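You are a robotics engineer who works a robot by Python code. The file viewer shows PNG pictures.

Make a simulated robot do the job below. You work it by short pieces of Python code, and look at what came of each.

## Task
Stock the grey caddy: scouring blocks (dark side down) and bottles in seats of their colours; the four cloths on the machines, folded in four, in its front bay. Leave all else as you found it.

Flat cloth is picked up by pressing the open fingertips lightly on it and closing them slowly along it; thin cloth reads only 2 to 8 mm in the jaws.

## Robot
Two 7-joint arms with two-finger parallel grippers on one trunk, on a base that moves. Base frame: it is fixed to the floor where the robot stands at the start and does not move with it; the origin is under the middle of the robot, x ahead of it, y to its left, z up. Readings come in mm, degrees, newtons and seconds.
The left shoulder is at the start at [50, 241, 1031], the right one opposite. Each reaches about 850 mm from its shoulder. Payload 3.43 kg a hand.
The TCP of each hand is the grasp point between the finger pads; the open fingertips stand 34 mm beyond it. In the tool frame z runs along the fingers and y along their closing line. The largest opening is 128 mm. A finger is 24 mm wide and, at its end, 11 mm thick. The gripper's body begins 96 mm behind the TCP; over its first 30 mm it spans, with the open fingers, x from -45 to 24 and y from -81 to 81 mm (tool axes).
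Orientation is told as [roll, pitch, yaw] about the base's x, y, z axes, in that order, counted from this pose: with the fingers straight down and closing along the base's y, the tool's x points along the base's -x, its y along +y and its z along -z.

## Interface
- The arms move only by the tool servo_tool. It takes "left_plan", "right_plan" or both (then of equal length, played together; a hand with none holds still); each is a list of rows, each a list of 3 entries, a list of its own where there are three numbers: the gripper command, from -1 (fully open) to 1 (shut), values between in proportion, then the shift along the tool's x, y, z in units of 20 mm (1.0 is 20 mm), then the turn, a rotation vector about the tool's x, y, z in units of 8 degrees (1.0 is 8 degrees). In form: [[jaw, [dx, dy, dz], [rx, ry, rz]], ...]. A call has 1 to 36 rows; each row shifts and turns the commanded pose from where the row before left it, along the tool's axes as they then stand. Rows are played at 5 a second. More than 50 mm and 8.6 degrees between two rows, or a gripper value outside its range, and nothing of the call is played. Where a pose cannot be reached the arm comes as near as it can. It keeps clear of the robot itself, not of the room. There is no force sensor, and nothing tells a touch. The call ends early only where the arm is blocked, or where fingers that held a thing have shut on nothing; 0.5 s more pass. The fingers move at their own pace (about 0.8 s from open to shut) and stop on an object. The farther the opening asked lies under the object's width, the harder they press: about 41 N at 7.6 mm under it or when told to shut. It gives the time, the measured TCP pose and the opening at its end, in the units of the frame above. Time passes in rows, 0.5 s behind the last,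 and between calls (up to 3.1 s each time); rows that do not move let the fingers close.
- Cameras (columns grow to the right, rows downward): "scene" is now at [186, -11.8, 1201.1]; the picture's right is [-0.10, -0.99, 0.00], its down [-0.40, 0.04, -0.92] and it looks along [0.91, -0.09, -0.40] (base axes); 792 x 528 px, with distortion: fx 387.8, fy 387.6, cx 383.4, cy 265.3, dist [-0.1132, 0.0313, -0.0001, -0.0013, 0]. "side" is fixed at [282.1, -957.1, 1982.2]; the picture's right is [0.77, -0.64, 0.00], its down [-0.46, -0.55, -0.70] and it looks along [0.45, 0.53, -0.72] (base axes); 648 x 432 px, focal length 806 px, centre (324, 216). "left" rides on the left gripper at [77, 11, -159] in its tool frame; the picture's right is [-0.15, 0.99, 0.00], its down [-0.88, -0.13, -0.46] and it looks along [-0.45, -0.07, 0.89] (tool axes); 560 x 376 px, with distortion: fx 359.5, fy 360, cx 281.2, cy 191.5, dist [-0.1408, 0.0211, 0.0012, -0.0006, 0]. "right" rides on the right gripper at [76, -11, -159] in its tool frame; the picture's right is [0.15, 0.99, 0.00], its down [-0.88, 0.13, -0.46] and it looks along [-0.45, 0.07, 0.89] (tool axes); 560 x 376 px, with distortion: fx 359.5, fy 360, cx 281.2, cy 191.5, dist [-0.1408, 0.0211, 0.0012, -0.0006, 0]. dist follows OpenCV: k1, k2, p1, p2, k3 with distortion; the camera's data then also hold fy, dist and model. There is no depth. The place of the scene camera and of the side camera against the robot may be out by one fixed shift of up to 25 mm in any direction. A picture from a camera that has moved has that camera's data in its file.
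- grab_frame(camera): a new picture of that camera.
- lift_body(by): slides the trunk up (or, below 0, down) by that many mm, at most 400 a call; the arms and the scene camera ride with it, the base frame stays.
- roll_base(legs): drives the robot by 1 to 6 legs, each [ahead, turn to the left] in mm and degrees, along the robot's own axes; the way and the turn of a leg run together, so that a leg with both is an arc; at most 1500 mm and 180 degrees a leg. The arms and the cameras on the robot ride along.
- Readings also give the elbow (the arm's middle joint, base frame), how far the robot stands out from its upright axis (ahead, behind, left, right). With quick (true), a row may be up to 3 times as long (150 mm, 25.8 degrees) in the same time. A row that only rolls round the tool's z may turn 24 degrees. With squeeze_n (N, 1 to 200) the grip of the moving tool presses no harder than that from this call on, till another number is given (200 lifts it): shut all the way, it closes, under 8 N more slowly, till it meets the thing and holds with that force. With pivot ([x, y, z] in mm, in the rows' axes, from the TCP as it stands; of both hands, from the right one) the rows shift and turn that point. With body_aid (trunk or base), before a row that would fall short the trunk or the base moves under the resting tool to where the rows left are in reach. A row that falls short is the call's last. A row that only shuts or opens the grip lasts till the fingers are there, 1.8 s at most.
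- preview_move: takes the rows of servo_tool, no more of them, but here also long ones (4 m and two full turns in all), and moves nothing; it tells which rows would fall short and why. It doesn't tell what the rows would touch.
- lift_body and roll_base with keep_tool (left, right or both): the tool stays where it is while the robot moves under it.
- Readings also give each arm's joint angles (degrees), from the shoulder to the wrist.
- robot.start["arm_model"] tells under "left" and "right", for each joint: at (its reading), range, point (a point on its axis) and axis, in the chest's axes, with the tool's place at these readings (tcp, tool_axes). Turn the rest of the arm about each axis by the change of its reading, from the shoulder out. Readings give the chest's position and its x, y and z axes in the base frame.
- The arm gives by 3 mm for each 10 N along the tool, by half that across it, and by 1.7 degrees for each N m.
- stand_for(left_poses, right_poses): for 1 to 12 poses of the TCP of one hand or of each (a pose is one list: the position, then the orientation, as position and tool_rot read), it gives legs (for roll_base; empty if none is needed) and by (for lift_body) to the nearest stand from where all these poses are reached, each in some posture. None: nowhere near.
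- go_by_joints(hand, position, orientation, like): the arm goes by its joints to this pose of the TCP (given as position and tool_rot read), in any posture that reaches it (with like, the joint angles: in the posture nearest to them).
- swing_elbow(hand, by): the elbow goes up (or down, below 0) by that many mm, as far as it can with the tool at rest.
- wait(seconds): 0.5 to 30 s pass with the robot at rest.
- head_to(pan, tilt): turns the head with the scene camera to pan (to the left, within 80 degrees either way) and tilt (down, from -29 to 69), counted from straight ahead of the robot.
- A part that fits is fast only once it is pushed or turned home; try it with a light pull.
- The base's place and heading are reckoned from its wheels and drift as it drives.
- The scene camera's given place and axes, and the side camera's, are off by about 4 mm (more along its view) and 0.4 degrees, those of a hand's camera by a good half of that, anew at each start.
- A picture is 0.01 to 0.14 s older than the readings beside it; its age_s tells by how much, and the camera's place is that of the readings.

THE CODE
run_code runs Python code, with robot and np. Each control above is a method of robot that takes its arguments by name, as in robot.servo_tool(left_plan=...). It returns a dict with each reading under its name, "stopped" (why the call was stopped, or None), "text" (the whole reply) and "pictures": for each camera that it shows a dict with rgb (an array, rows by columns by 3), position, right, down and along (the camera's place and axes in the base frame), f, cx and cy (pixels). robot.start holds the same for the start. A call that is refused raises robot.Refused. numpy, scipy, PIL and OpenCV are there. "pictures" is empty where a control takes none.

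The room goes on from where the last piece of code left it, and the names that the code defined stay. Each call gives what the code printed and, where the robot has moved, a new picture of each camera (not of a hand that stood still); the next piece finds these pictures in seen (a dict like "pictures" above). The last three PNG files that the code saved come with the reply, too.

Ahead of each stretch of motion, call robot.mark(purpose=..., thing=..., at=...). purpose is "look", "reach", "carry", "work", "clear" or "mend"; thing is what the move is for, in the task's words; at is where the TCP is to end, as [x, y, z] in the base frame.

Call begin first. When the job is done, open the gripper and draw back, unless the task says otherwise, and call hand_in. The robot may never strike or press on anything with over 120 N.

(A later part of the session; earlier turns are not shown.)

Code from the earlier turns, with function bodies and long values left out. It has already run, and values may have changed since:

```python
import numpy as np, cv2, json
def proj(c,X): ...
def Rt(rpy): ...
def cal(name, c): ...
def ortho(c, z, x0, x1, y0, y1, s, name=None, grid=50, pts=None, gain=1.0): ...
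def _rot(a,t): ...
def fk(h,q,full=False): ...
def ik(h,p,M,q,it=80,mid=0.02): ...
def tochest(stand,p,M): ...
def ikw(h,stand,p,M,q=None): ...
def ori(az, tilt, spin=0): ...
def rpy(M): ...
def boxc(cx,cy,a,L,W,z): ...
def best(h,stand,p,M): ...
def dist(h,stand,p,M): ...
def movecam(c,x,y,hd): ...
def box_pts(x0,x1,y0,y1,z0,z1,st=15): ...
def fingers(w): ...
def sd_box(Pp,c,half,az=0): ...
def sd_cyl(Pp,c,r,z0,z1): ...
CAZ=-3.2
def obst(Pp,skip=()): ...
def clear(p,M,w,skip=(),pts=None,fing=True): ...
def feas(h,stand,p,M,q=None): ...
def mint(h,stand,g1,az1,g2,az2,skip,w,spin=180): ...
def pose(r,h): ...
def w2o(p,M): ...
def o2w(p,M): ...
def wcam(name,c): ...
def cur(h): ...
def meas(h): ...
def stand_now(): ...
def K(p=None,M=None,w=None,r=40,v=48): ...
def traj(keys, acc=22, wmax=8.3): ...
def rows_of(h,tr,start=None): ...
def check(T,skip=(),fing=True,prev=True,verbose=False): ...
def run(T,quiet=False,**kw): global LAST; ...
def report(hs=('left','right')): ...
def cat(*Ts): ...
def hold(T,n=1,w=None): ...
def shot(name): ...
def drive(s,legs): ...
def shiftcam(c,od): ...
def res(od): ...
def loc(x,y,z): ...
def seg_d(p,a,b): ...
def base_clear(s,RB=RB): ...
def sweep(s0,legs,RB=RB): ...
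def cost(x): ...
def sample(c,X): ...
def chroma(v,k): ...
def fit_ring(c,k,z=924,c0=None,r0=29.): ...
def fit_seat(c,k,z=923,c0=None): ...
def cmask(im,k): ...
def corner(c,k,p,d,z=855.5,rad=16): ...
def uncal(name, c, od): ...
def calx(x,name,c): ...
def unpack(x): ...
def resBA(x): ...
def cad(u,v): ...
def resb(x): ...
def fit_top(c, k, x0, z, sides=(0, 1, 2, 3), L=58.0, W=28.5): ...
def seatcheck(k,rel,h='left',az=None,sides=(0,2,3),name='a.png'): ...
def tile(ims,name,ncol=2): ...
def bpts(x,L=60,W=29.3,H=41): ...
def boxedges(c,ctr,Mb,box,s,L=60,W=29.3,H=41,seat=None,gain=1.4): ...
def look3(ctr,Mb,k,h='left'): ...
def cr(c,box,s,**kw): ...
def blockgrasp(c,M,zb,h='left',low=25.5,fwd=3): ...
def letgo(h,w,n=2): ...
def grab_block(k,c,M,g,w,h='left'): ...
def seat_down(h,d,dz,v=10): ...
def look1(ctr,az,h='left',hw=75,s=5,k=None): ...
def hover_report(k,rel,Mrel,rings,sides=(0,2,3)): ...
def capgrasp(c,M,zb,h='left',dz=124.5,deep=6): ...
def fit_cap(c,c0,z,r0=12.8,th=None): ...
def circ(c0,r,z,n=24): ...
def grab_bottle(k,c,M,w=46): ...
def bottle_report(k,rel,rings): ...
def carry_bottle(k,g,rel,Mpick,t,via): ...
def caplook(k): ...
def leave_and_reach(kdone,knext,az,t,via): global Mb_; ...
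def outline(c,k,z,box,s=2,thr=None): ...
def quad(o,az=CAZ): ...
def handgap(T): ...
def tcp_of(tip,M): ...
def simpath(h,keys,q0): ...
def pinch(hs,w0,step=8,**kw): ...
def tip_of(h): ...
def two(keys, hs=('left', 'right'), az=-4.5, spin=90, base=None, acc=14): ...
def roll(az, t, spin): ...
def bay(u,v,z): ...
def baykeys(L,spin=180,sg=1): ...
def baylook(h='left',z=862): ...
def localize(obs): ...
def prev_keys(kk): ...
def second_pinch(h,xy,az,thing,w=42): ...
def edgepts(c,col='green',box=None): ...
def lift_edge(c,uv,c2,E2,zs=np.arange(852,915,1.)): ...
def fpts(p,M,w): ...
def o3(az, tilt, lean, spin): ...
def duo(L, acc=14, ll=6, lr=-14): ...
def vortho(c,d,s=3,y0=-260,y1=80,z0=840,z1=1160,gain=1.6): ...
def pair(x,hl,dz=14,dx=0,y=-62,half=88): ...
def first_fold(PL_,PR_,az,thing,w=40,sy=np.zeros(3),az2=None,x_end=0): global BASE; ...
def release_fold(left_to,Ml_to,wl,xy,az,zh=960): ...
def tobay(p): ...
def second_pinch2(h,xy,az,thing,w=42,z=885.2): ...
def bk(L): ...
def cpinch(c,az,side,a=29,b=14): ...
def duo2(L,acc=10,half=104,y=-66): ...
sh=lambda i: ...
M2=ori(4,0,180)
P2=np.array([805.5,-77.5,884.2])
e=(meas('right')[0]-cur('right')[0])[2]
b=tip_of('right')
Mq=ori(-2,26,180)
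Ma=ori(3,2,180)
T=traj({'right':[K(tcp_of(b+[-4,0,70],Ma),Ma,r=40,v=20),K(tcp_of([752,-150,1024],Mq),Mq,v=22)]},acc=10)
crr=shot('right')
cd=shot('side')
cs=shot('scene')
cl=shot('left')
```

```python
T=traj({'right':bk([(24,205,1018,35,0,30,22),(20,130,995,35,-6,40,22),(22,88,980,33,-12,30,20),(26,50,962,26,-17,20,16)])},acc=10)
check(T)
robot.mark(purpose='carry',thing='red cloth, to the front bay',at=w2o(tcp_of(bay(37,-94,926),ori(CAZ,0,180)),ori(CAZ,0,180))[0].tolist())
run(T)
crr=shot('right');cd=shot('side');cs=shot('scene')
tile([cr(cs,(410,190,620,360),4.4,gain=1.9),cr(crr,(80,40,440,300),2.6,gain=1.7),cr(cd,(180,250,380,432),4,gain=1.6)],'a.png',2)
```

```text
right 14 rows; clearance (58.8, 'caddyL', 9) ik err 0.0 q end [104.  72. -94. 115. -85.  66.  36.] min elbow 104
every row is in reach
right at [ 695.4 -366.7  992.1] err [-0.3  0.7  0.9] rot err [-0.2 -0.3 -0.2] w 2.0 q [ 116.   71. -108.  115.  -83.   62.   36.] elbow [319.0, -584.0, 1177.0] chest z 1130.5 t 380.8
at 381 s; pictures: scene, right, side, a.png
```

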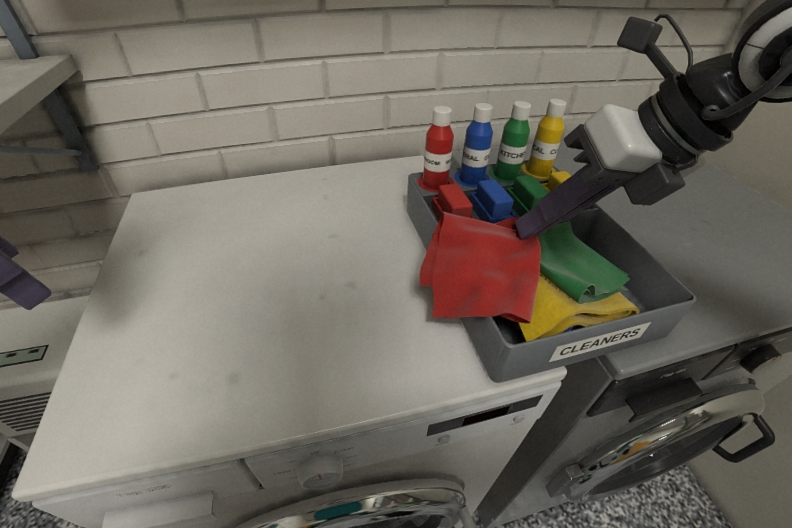

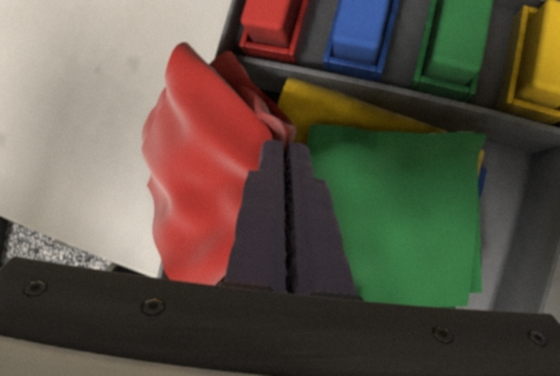

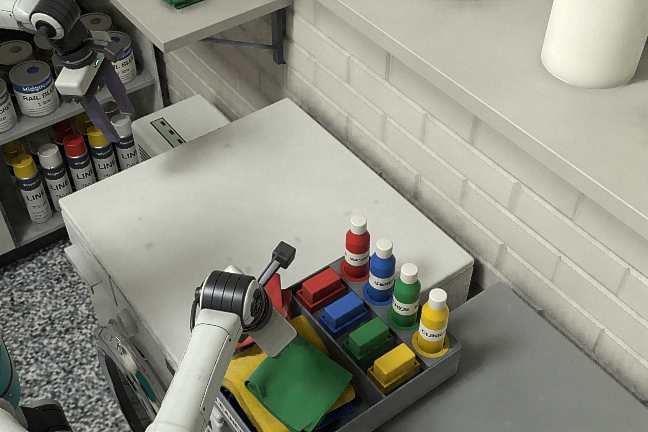

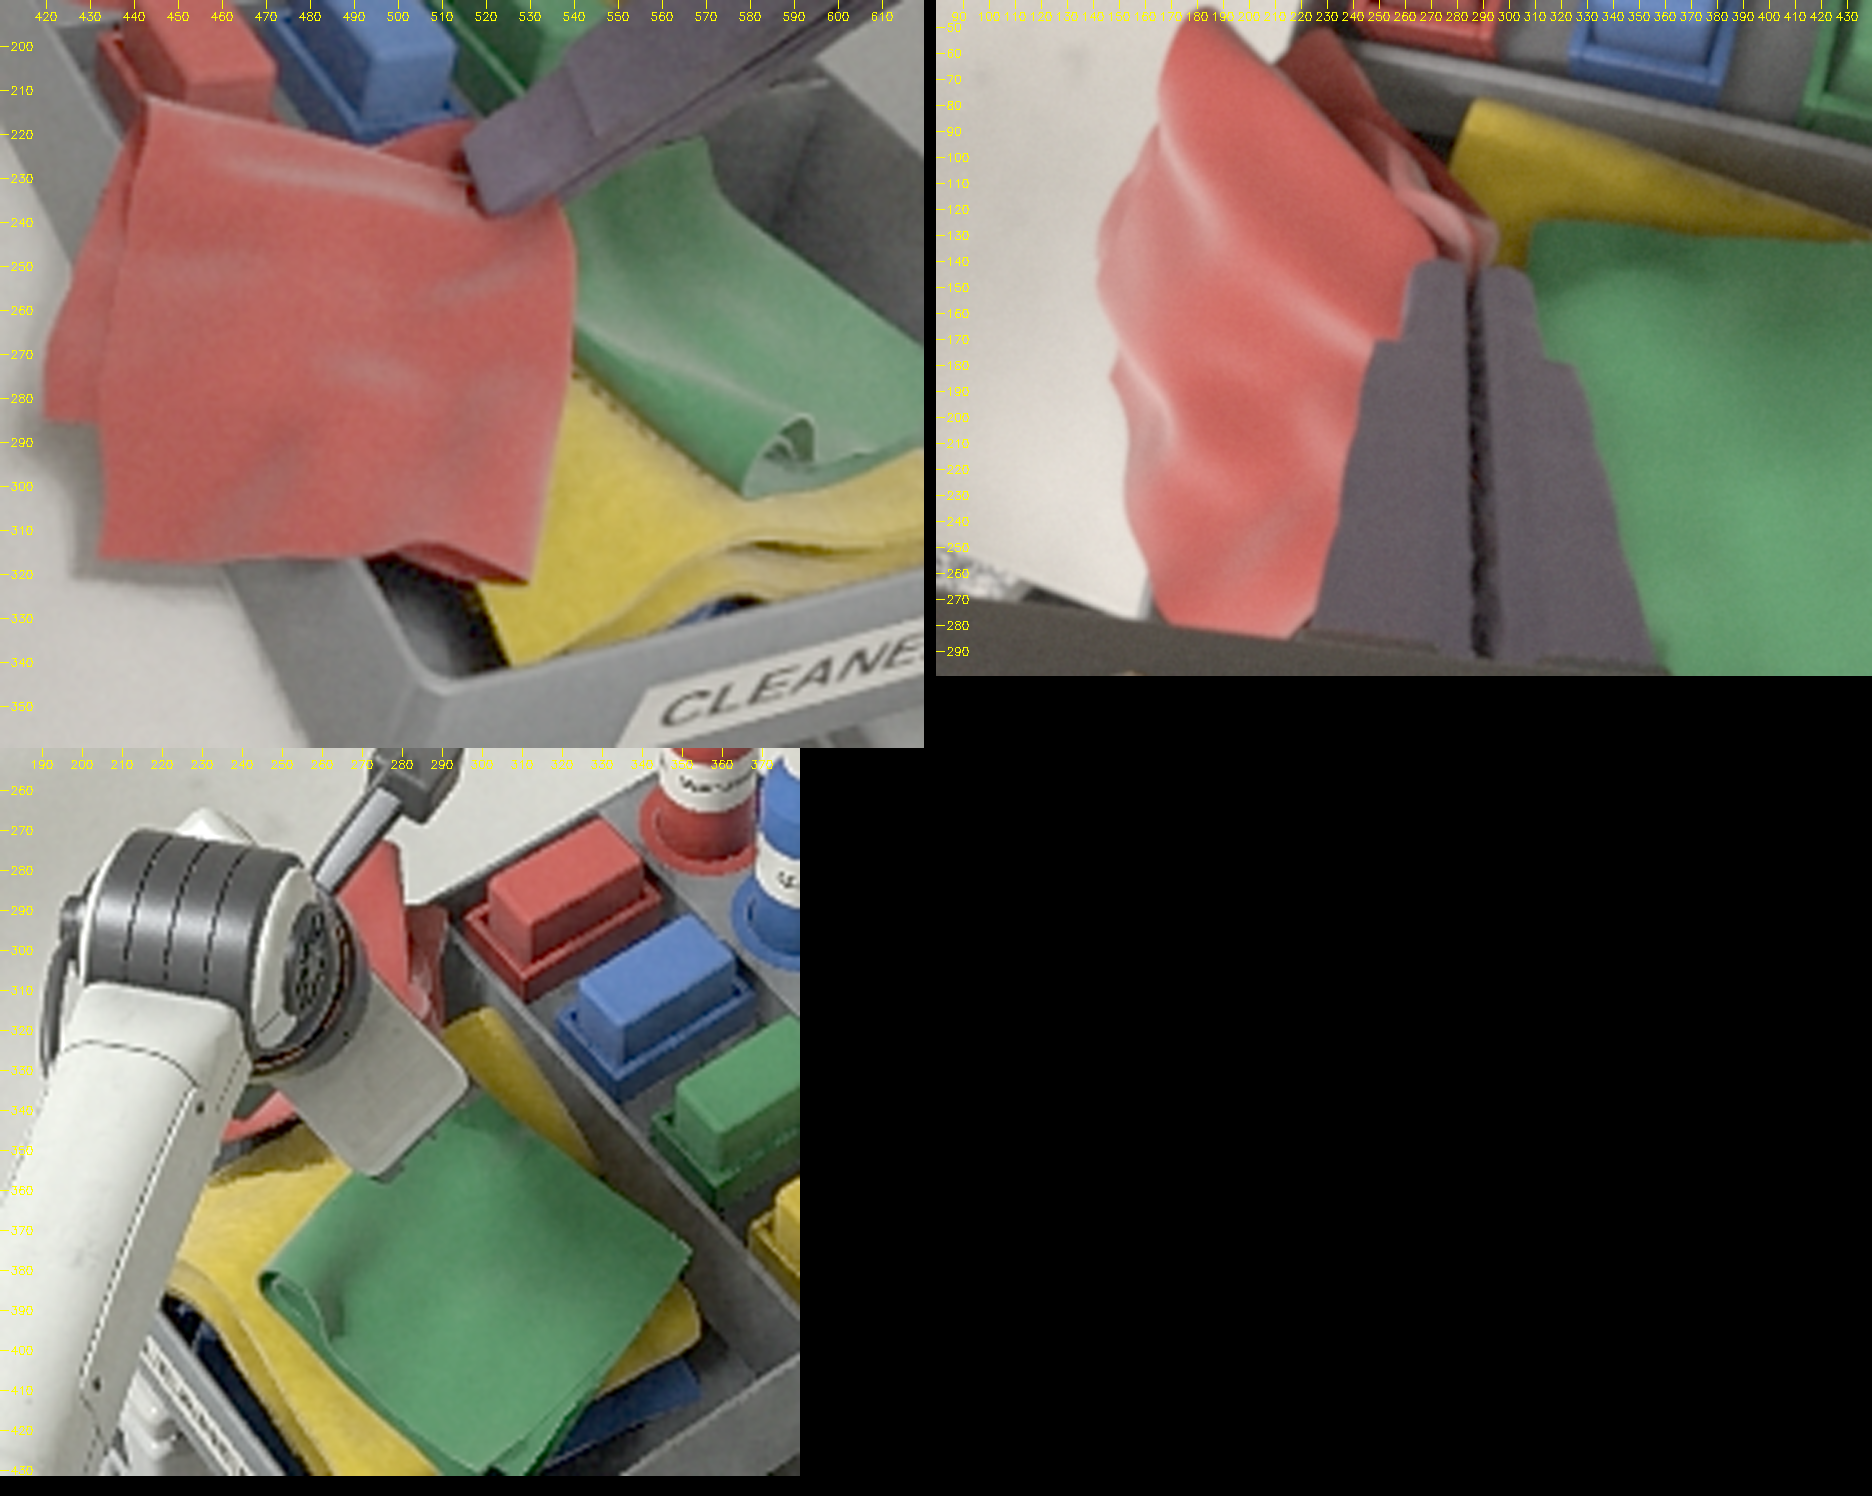

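```python
def avg(name,n=6):
    c=shot(name);c['rgb']=np.mean([c['rgb']]+[shot(name)['rgb'] for _ in range(n-1)],0).astype(np.uint8);return c
cs,crr,cd=avg('scene'),avg('right'),avg('side')
def enh(c,box,s,lo=None,hi=None):
    a=c['rgb'][box[1]:box[3],box[0]:box[2],0].astype(np.float32);a=cv2.resize(a,None,fx=s,fy=s,interpolation=cv2.INTER_CUBIC)
    lo=np.percentile(a,.5) if lo is None else lo;hi=np.percentile(a,80) if hi is None else hi
    a=np.clip((a-lo)/(hi-lo),0,1)**.7;return np.repeat((a*255).astype(np.uint8)[...,None],3,2)
tile([enh(cs,(470,295,545,335),12),enh(crr,(150,30,310,160),5.6),enh(cs,(410,200,480,300),7.5),enh(cd,(260,262,305,330),11)],'a.png',2)
```

```text
at 381 s; pictures: a.png
```

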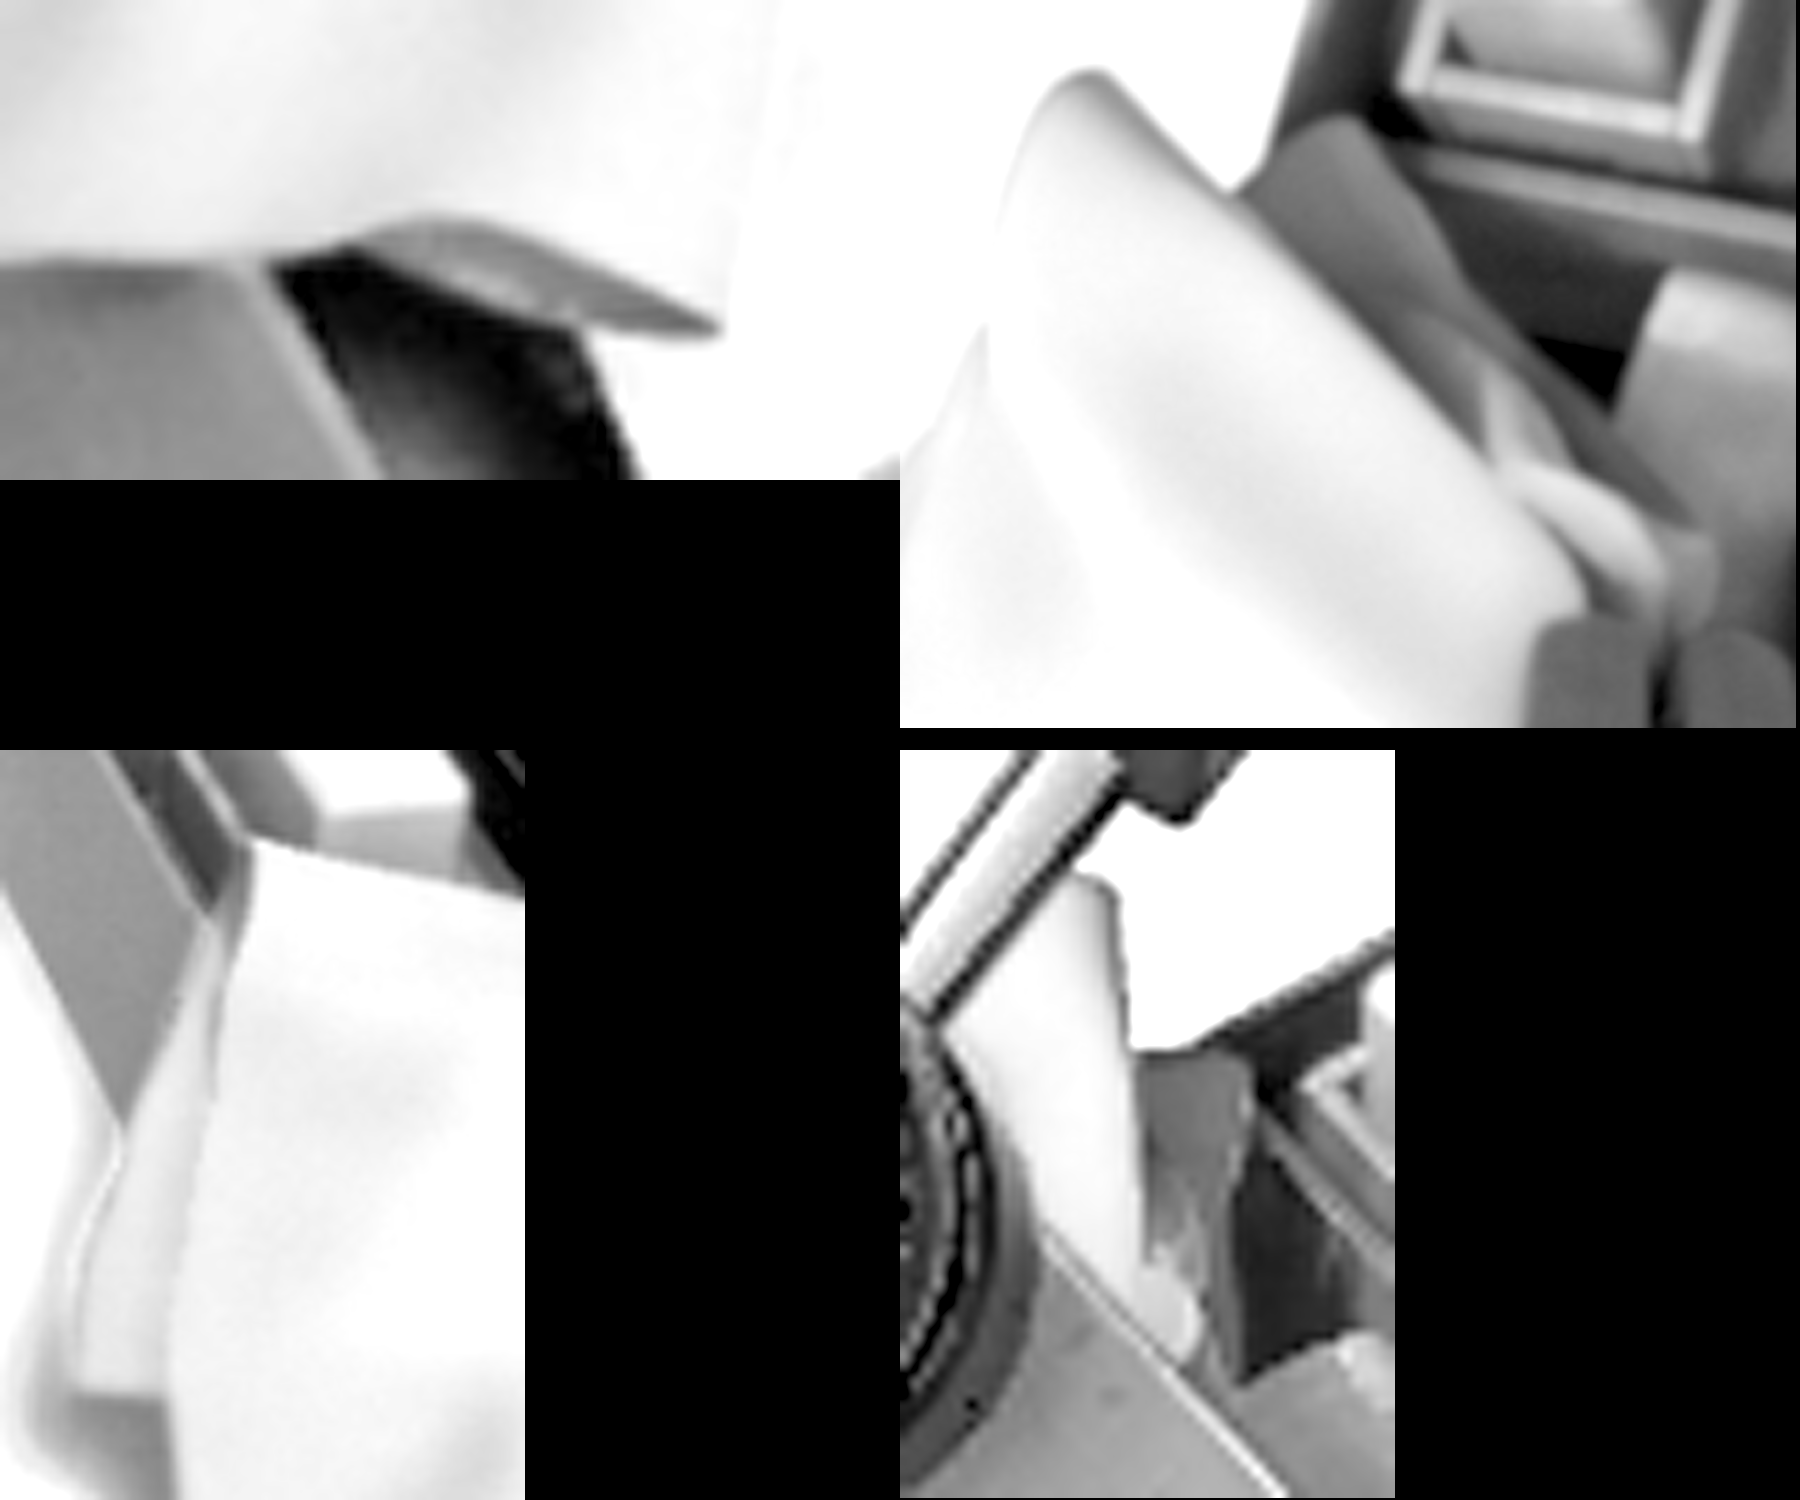

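View /workdir/runs/start0/a.png

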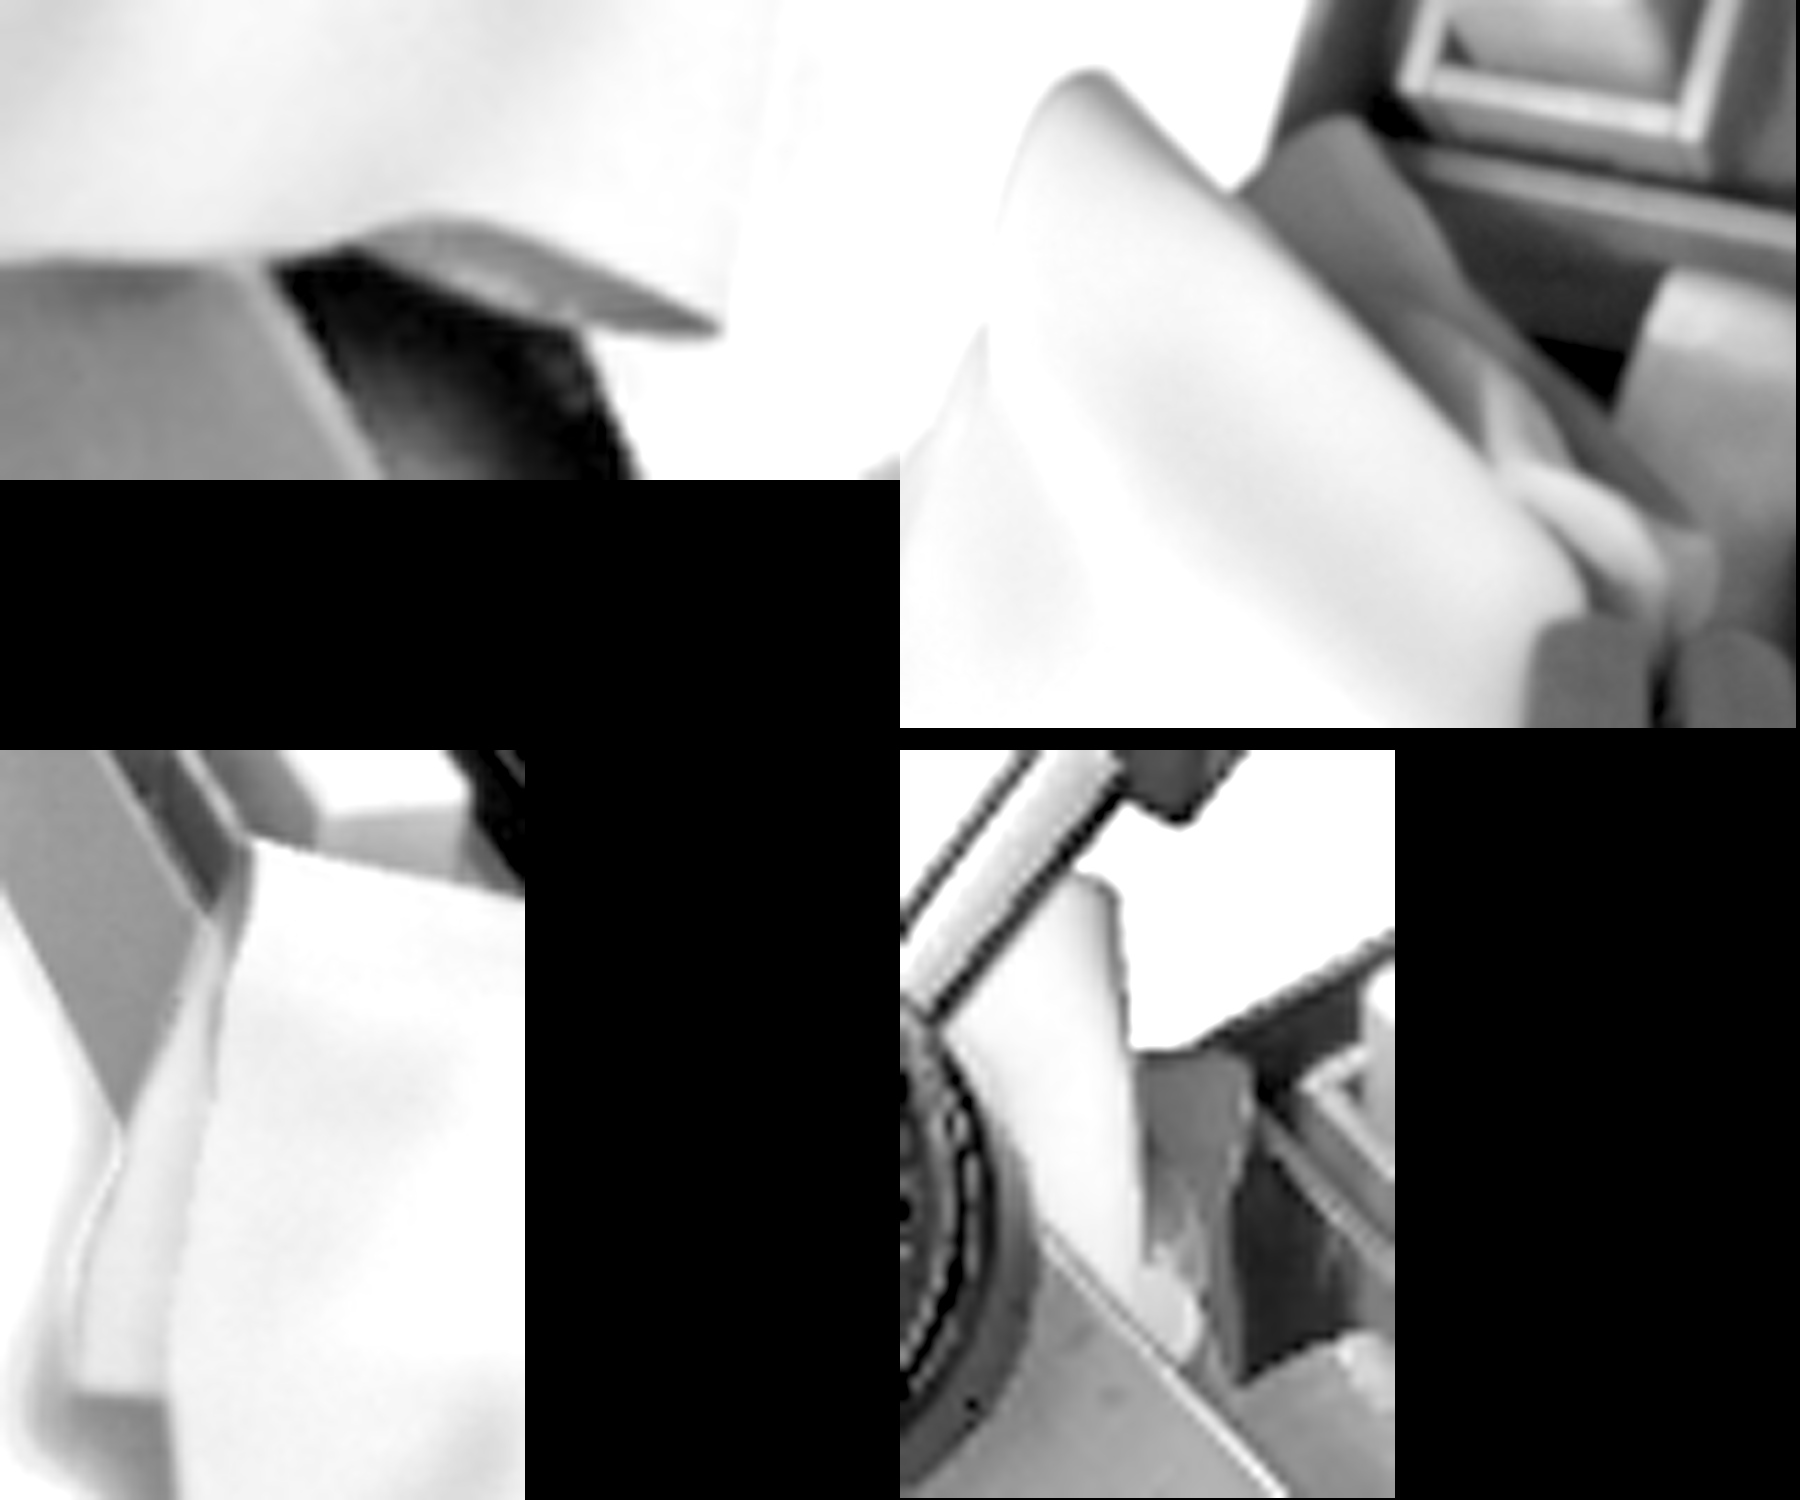

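```python
Ma=o3(12,48,-6,180);Mb=ori(56,74,180)
T=traj({'right':[K(tcp_of(bay(30,128,1040),Ma),Ma,r=40,v=30),K(tcp_of([742,-228,1092],Mb),Mb,v=40)]},acc=14)
check(T)
robot.mark(purpose='mend',thing='red cloth, inner layer not nested',at=w2o(T['right'][-1][0],Mb)[0].tolist())
run(T)
```

```text
right 14 rows; clearance (69.8, 'caddyback', 0) ik err 0.0 q end [ 87.  73. -80. 114. -45.  32. -45.] min elbow 114
every row is in reach
right at [ 724.2 -254.2 1102.4] err [0.5 0.9 1. ] rot err [ 0.1 -0.3 -0.3] w 2.0 q [ 96.  73. -90. 114. -40.  29. -49.] elbow [318.0, -587.0, 1142.0] chest z 1130.9 t 384.0
at 384 s; pictures: scene, right, side
```

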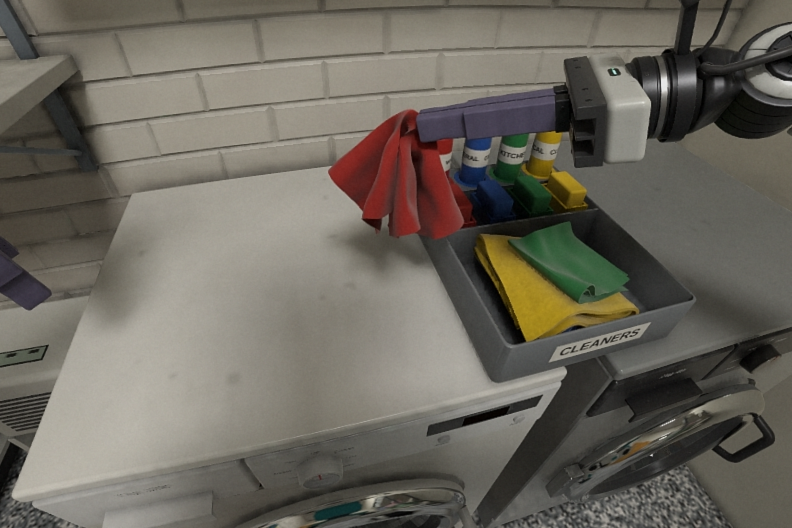

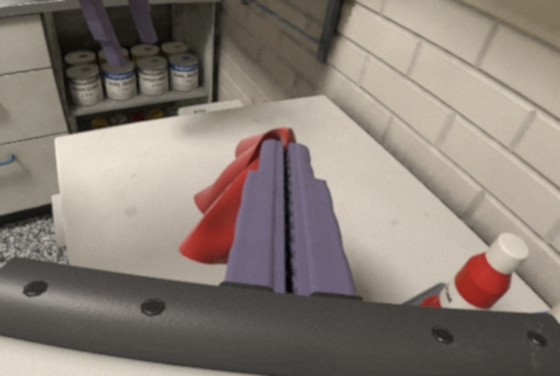

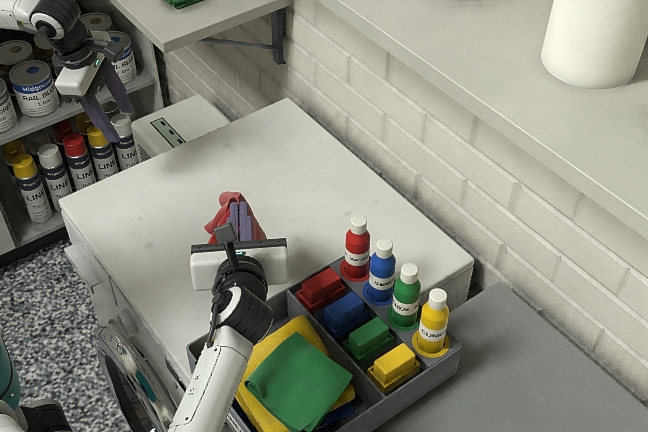

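```python
cs,crr,cd=avg('scene',3),avg('right',3),avg('side',6)
u=proj(cd,tip_of('right')).astype(int);s_=proj(cs,tip_of('right')).astype(int);print(u,s_)
tile([cr(cd,(u[0]-60,u[1]-60,u[0]+60,u[1]+70),7,gain=1.7),cr(crr,(150,30,430,280),3.4,gain=1.7),cr(cs,(s_[0]-130,s_[1]-50,s_[0]+70,s_[1]+170),4.2,gain=1.9)],'a.png',2)
```

```text
[239 209] [421 127]
at 385 s; pictures: a.png
```

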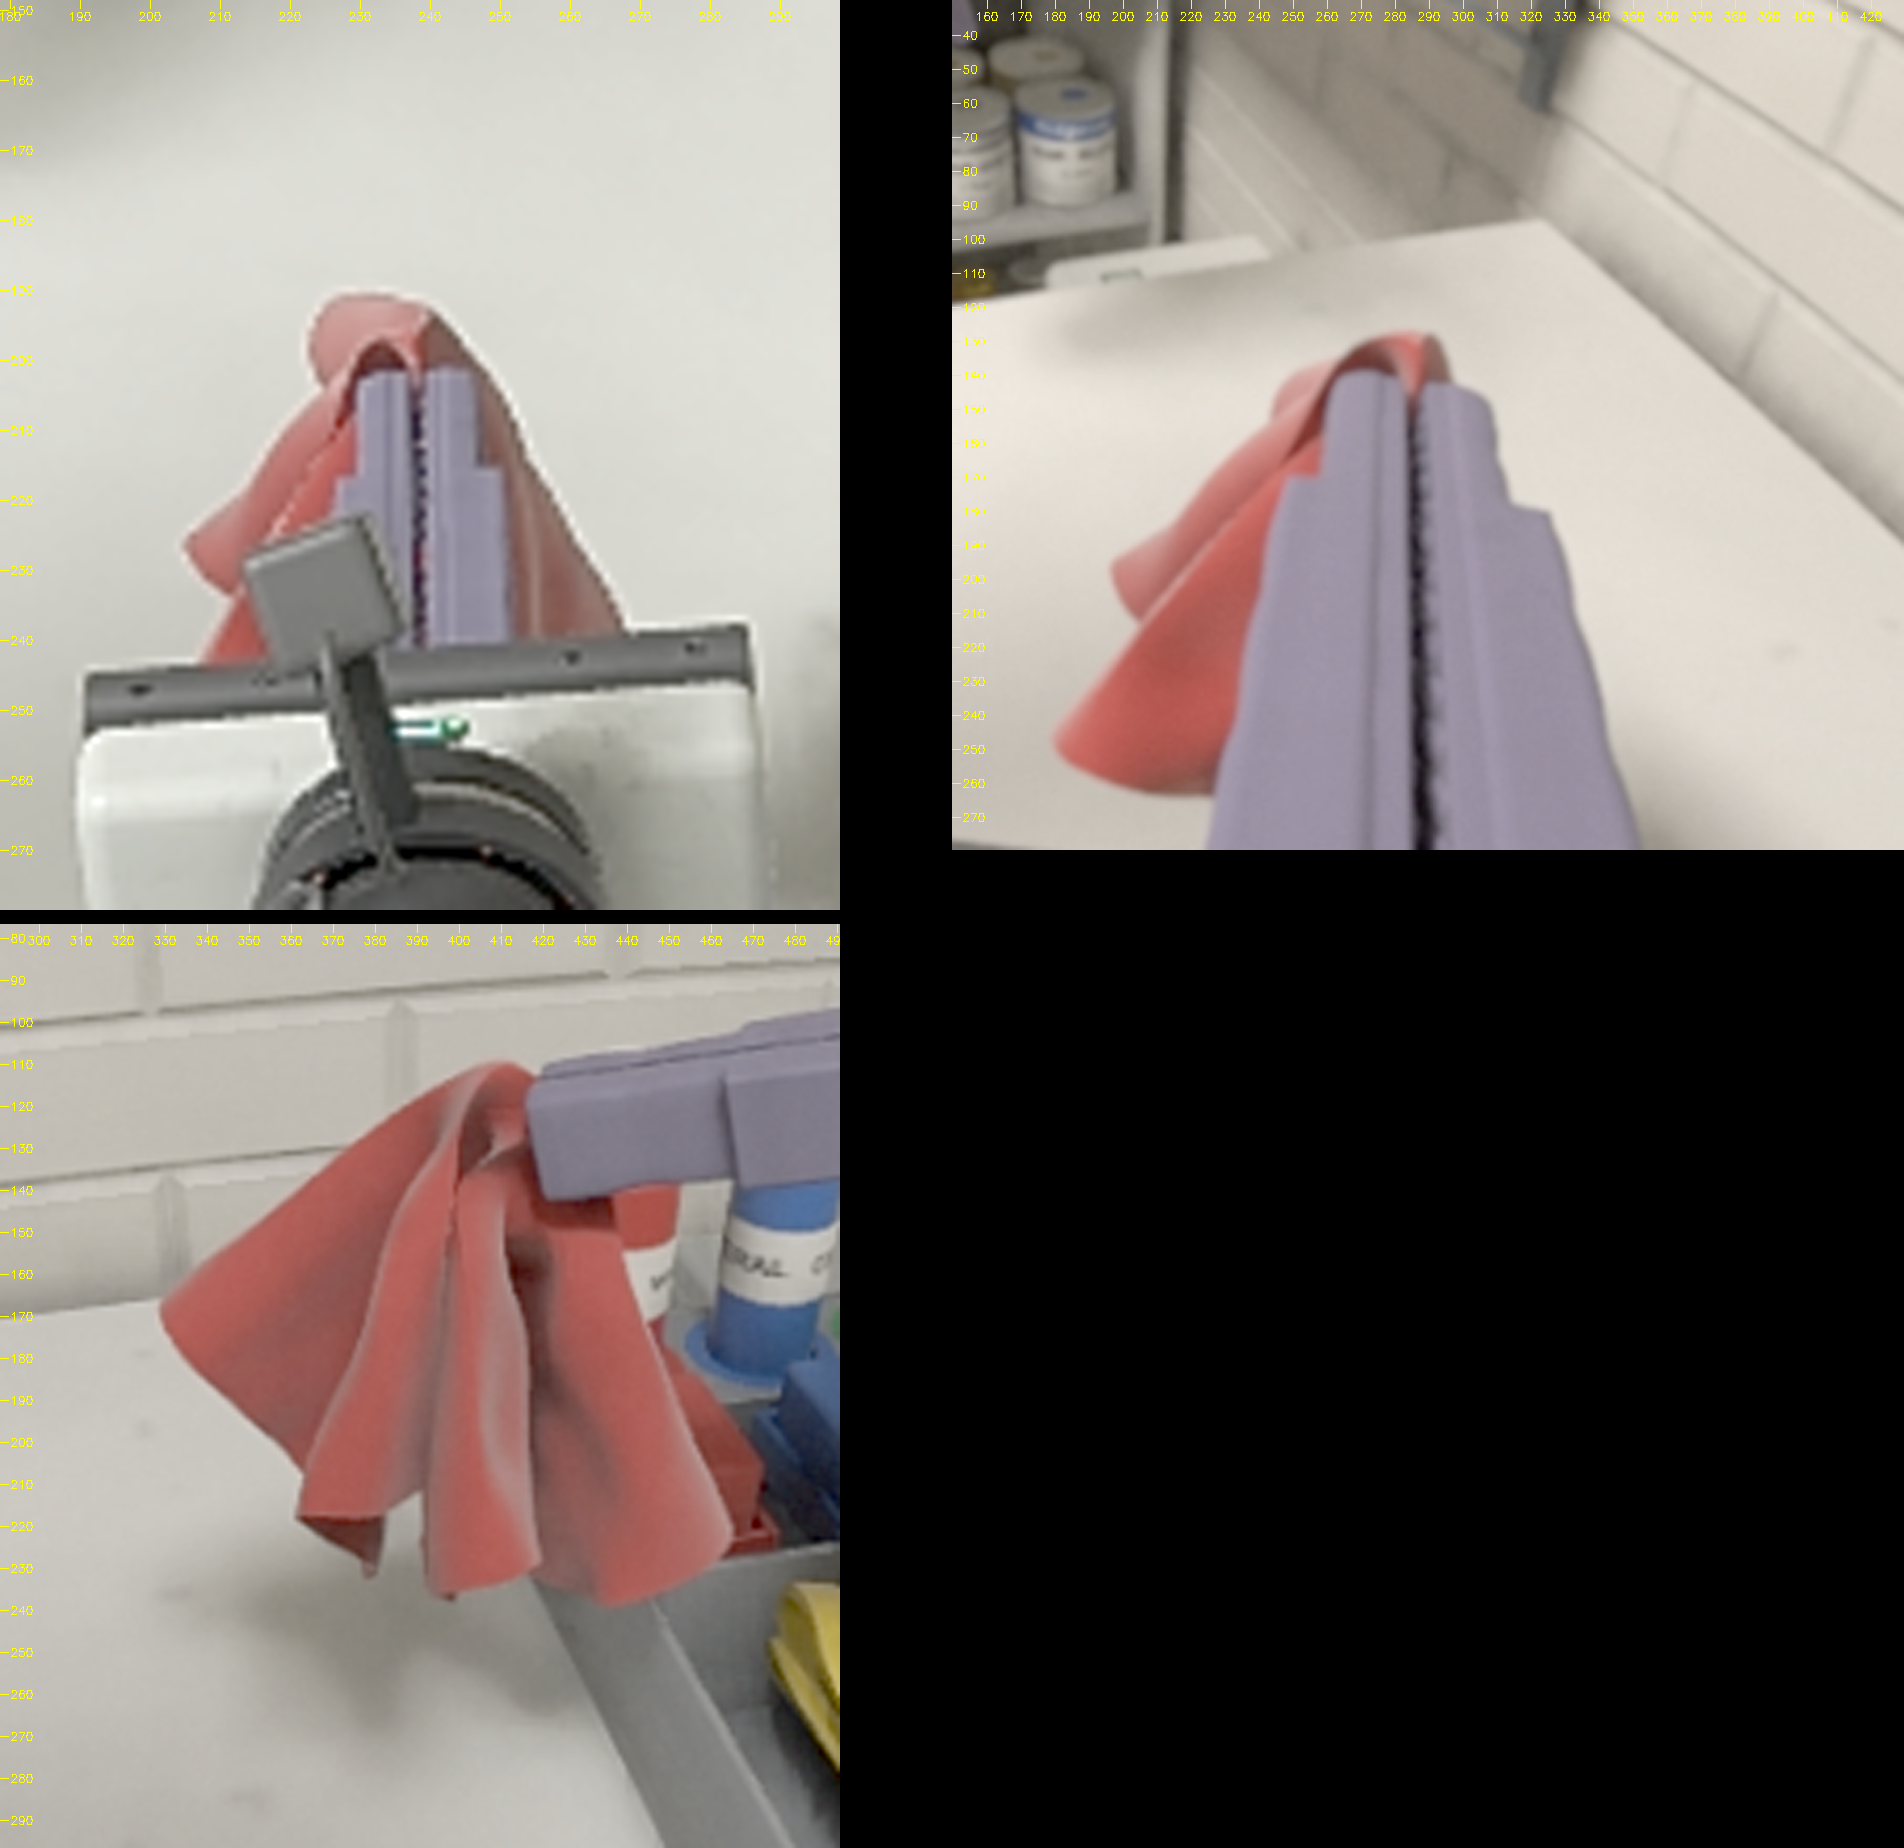

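```python
Mb=ori(0,24,180)
T=traj({'right':[K(tcp_of([822,-72,1026],Mb),Mb,v=40)]},acc=12)
check(T)
robot.mark(purpose='mend',thing='red cloth, lay it out again',at=w2o(T['right'][-1][0],Mb)[0].tolist())
run(T)
```

```text
right 14 rows; clearance (133.9, 'tshelf', 13) ik err 0.0 q end [ 115.    3. -100.   72.  -84.   79.   62.] min elbow 72
every row is in reach
right at [ 807.9  -70.5 1057.7] err [-0.3  1.5  0.6] rot err [-0.  -0.2 -0.2] w 2.0 q [ 125.    0. -114.   72.  -70.   69.   60.] elbow [508.0, -301.0, 1301.0] chest z 1131.3 t 388.4
at 388 s; pictures: scene, right, side
```

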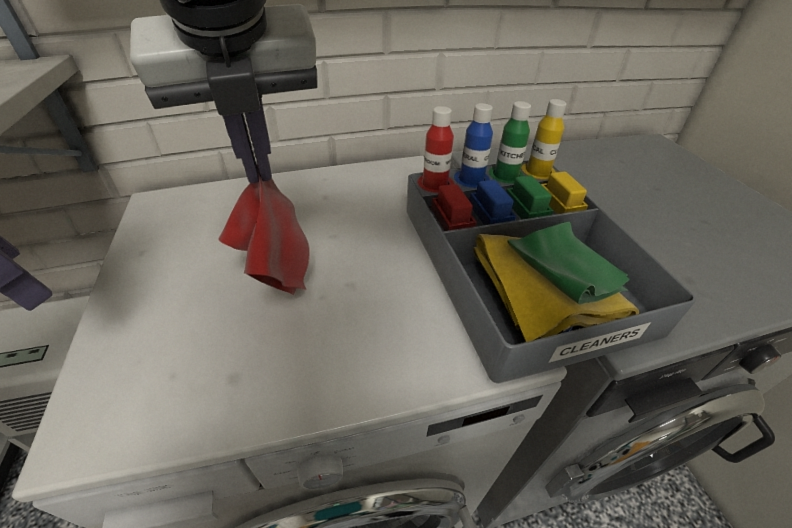

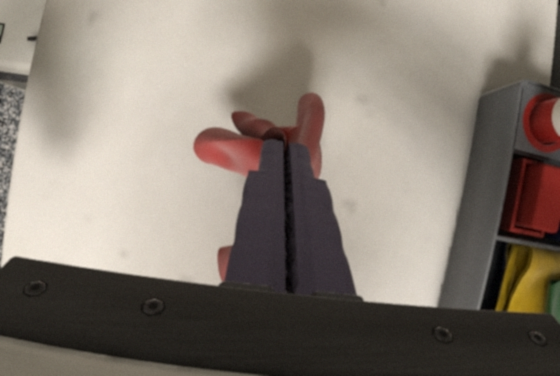

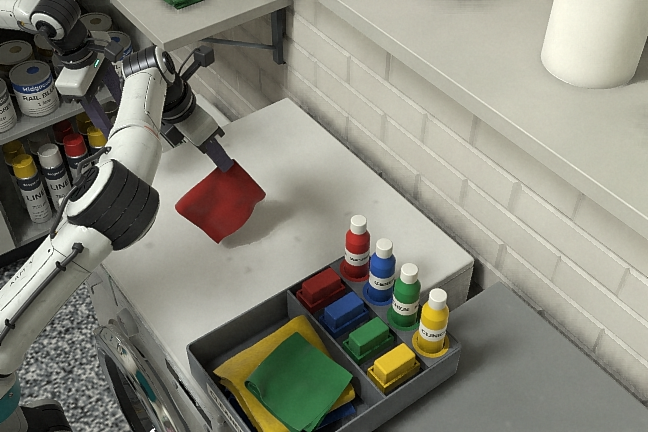

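```python
cs,crr,cd=avg('scene',3),avg('right',3),avg('side',6)
u=proj(cd,tip_of('right')).astype(int);s_=proj(cs,tip_of('right')).astype(int);print(u,s_)
tile([cr(cd,(u[0]-60,u[1]-30,u[0]+60,u[1]+100),7,gain=1.7),cr(crr,(150,30,430,280),3.4,gain=1.7),cr(cs,(s_[0]-90,s_[1]-30,s_[0]+90,s_[1]+150),5,gain=1.9)],'a.png',2)
```

```text
[226 165] [261 173]
at 389 s; pictures: a.png
```

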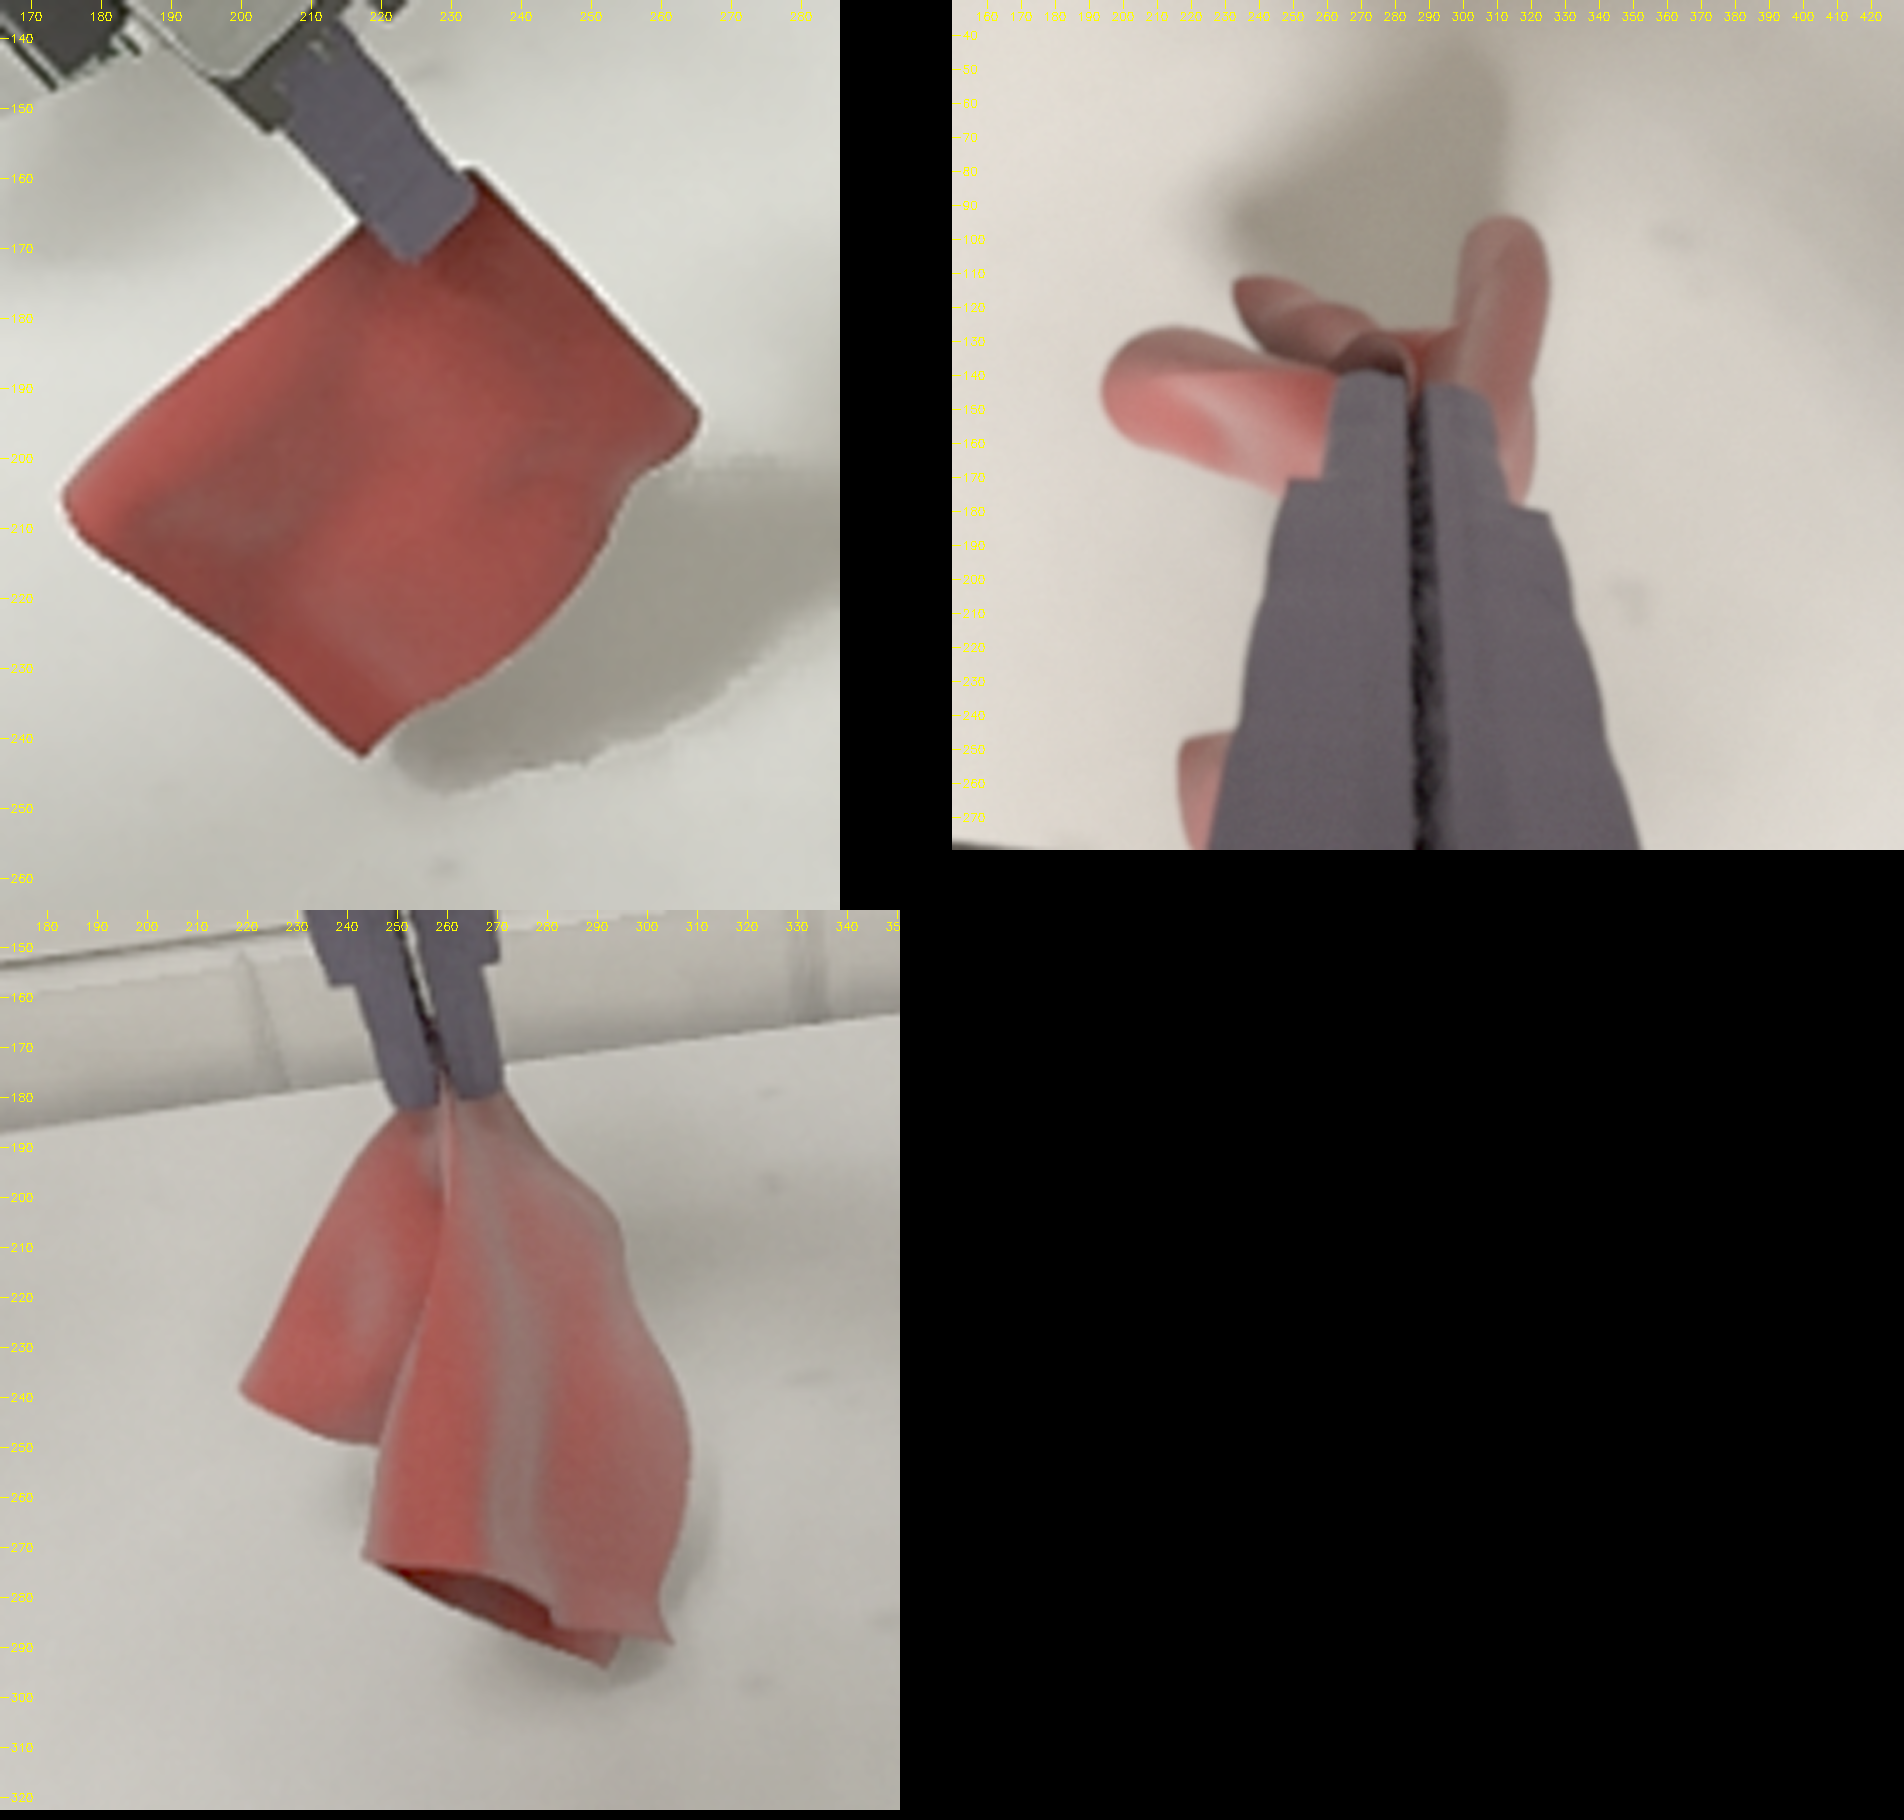

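```python
def kk(t,az,ti,r,v,w=None):
    M=ori(az,ti,180);return K(tcp_of(t,M),M,r=r,v=v,w=w)
T=traj({'right':[kk([812,-76,996],-8,26,14,14),kk([764,-88,978],-20,28,30,20),kk([706,-98,925],-26,32,30,22),kk([668,-103,876],-26,34,20,16)]},acc=9)
check(T)
robot.mark(purpose='mend',thing='red cloth, lay it out again',at=w2o(T['right'][-1][0],T['right'][-1][1])[0].tolist())
run(T)
cs,crr,cd=shot('scene'),shot('right'),shot('side')
tile([ortho(c,858,630,870,-220,60,2.8,gain=1.6) for c in (cs,crr,cd)],'a.png',2)
```

```text
right 16 rows; clearance (17.3, 'table', 15) ik err 0.0 q end [ 113.   -2. -113.  113. -104.   83.  134.] min elbow 73
every row is in reach
right at [650.8 -94.3 904.5] err [-0.1  0.3  0.3] rot err [0.1 0.1 0.3] w 2.0 q [ 128.  -10. -124.  113.  -93.   65.  137.] elbow [500.0, -249.0, 1309.0] chest z 1130.7 t 392.5
at 393 s; pictures: scene, right, side, a.png
```

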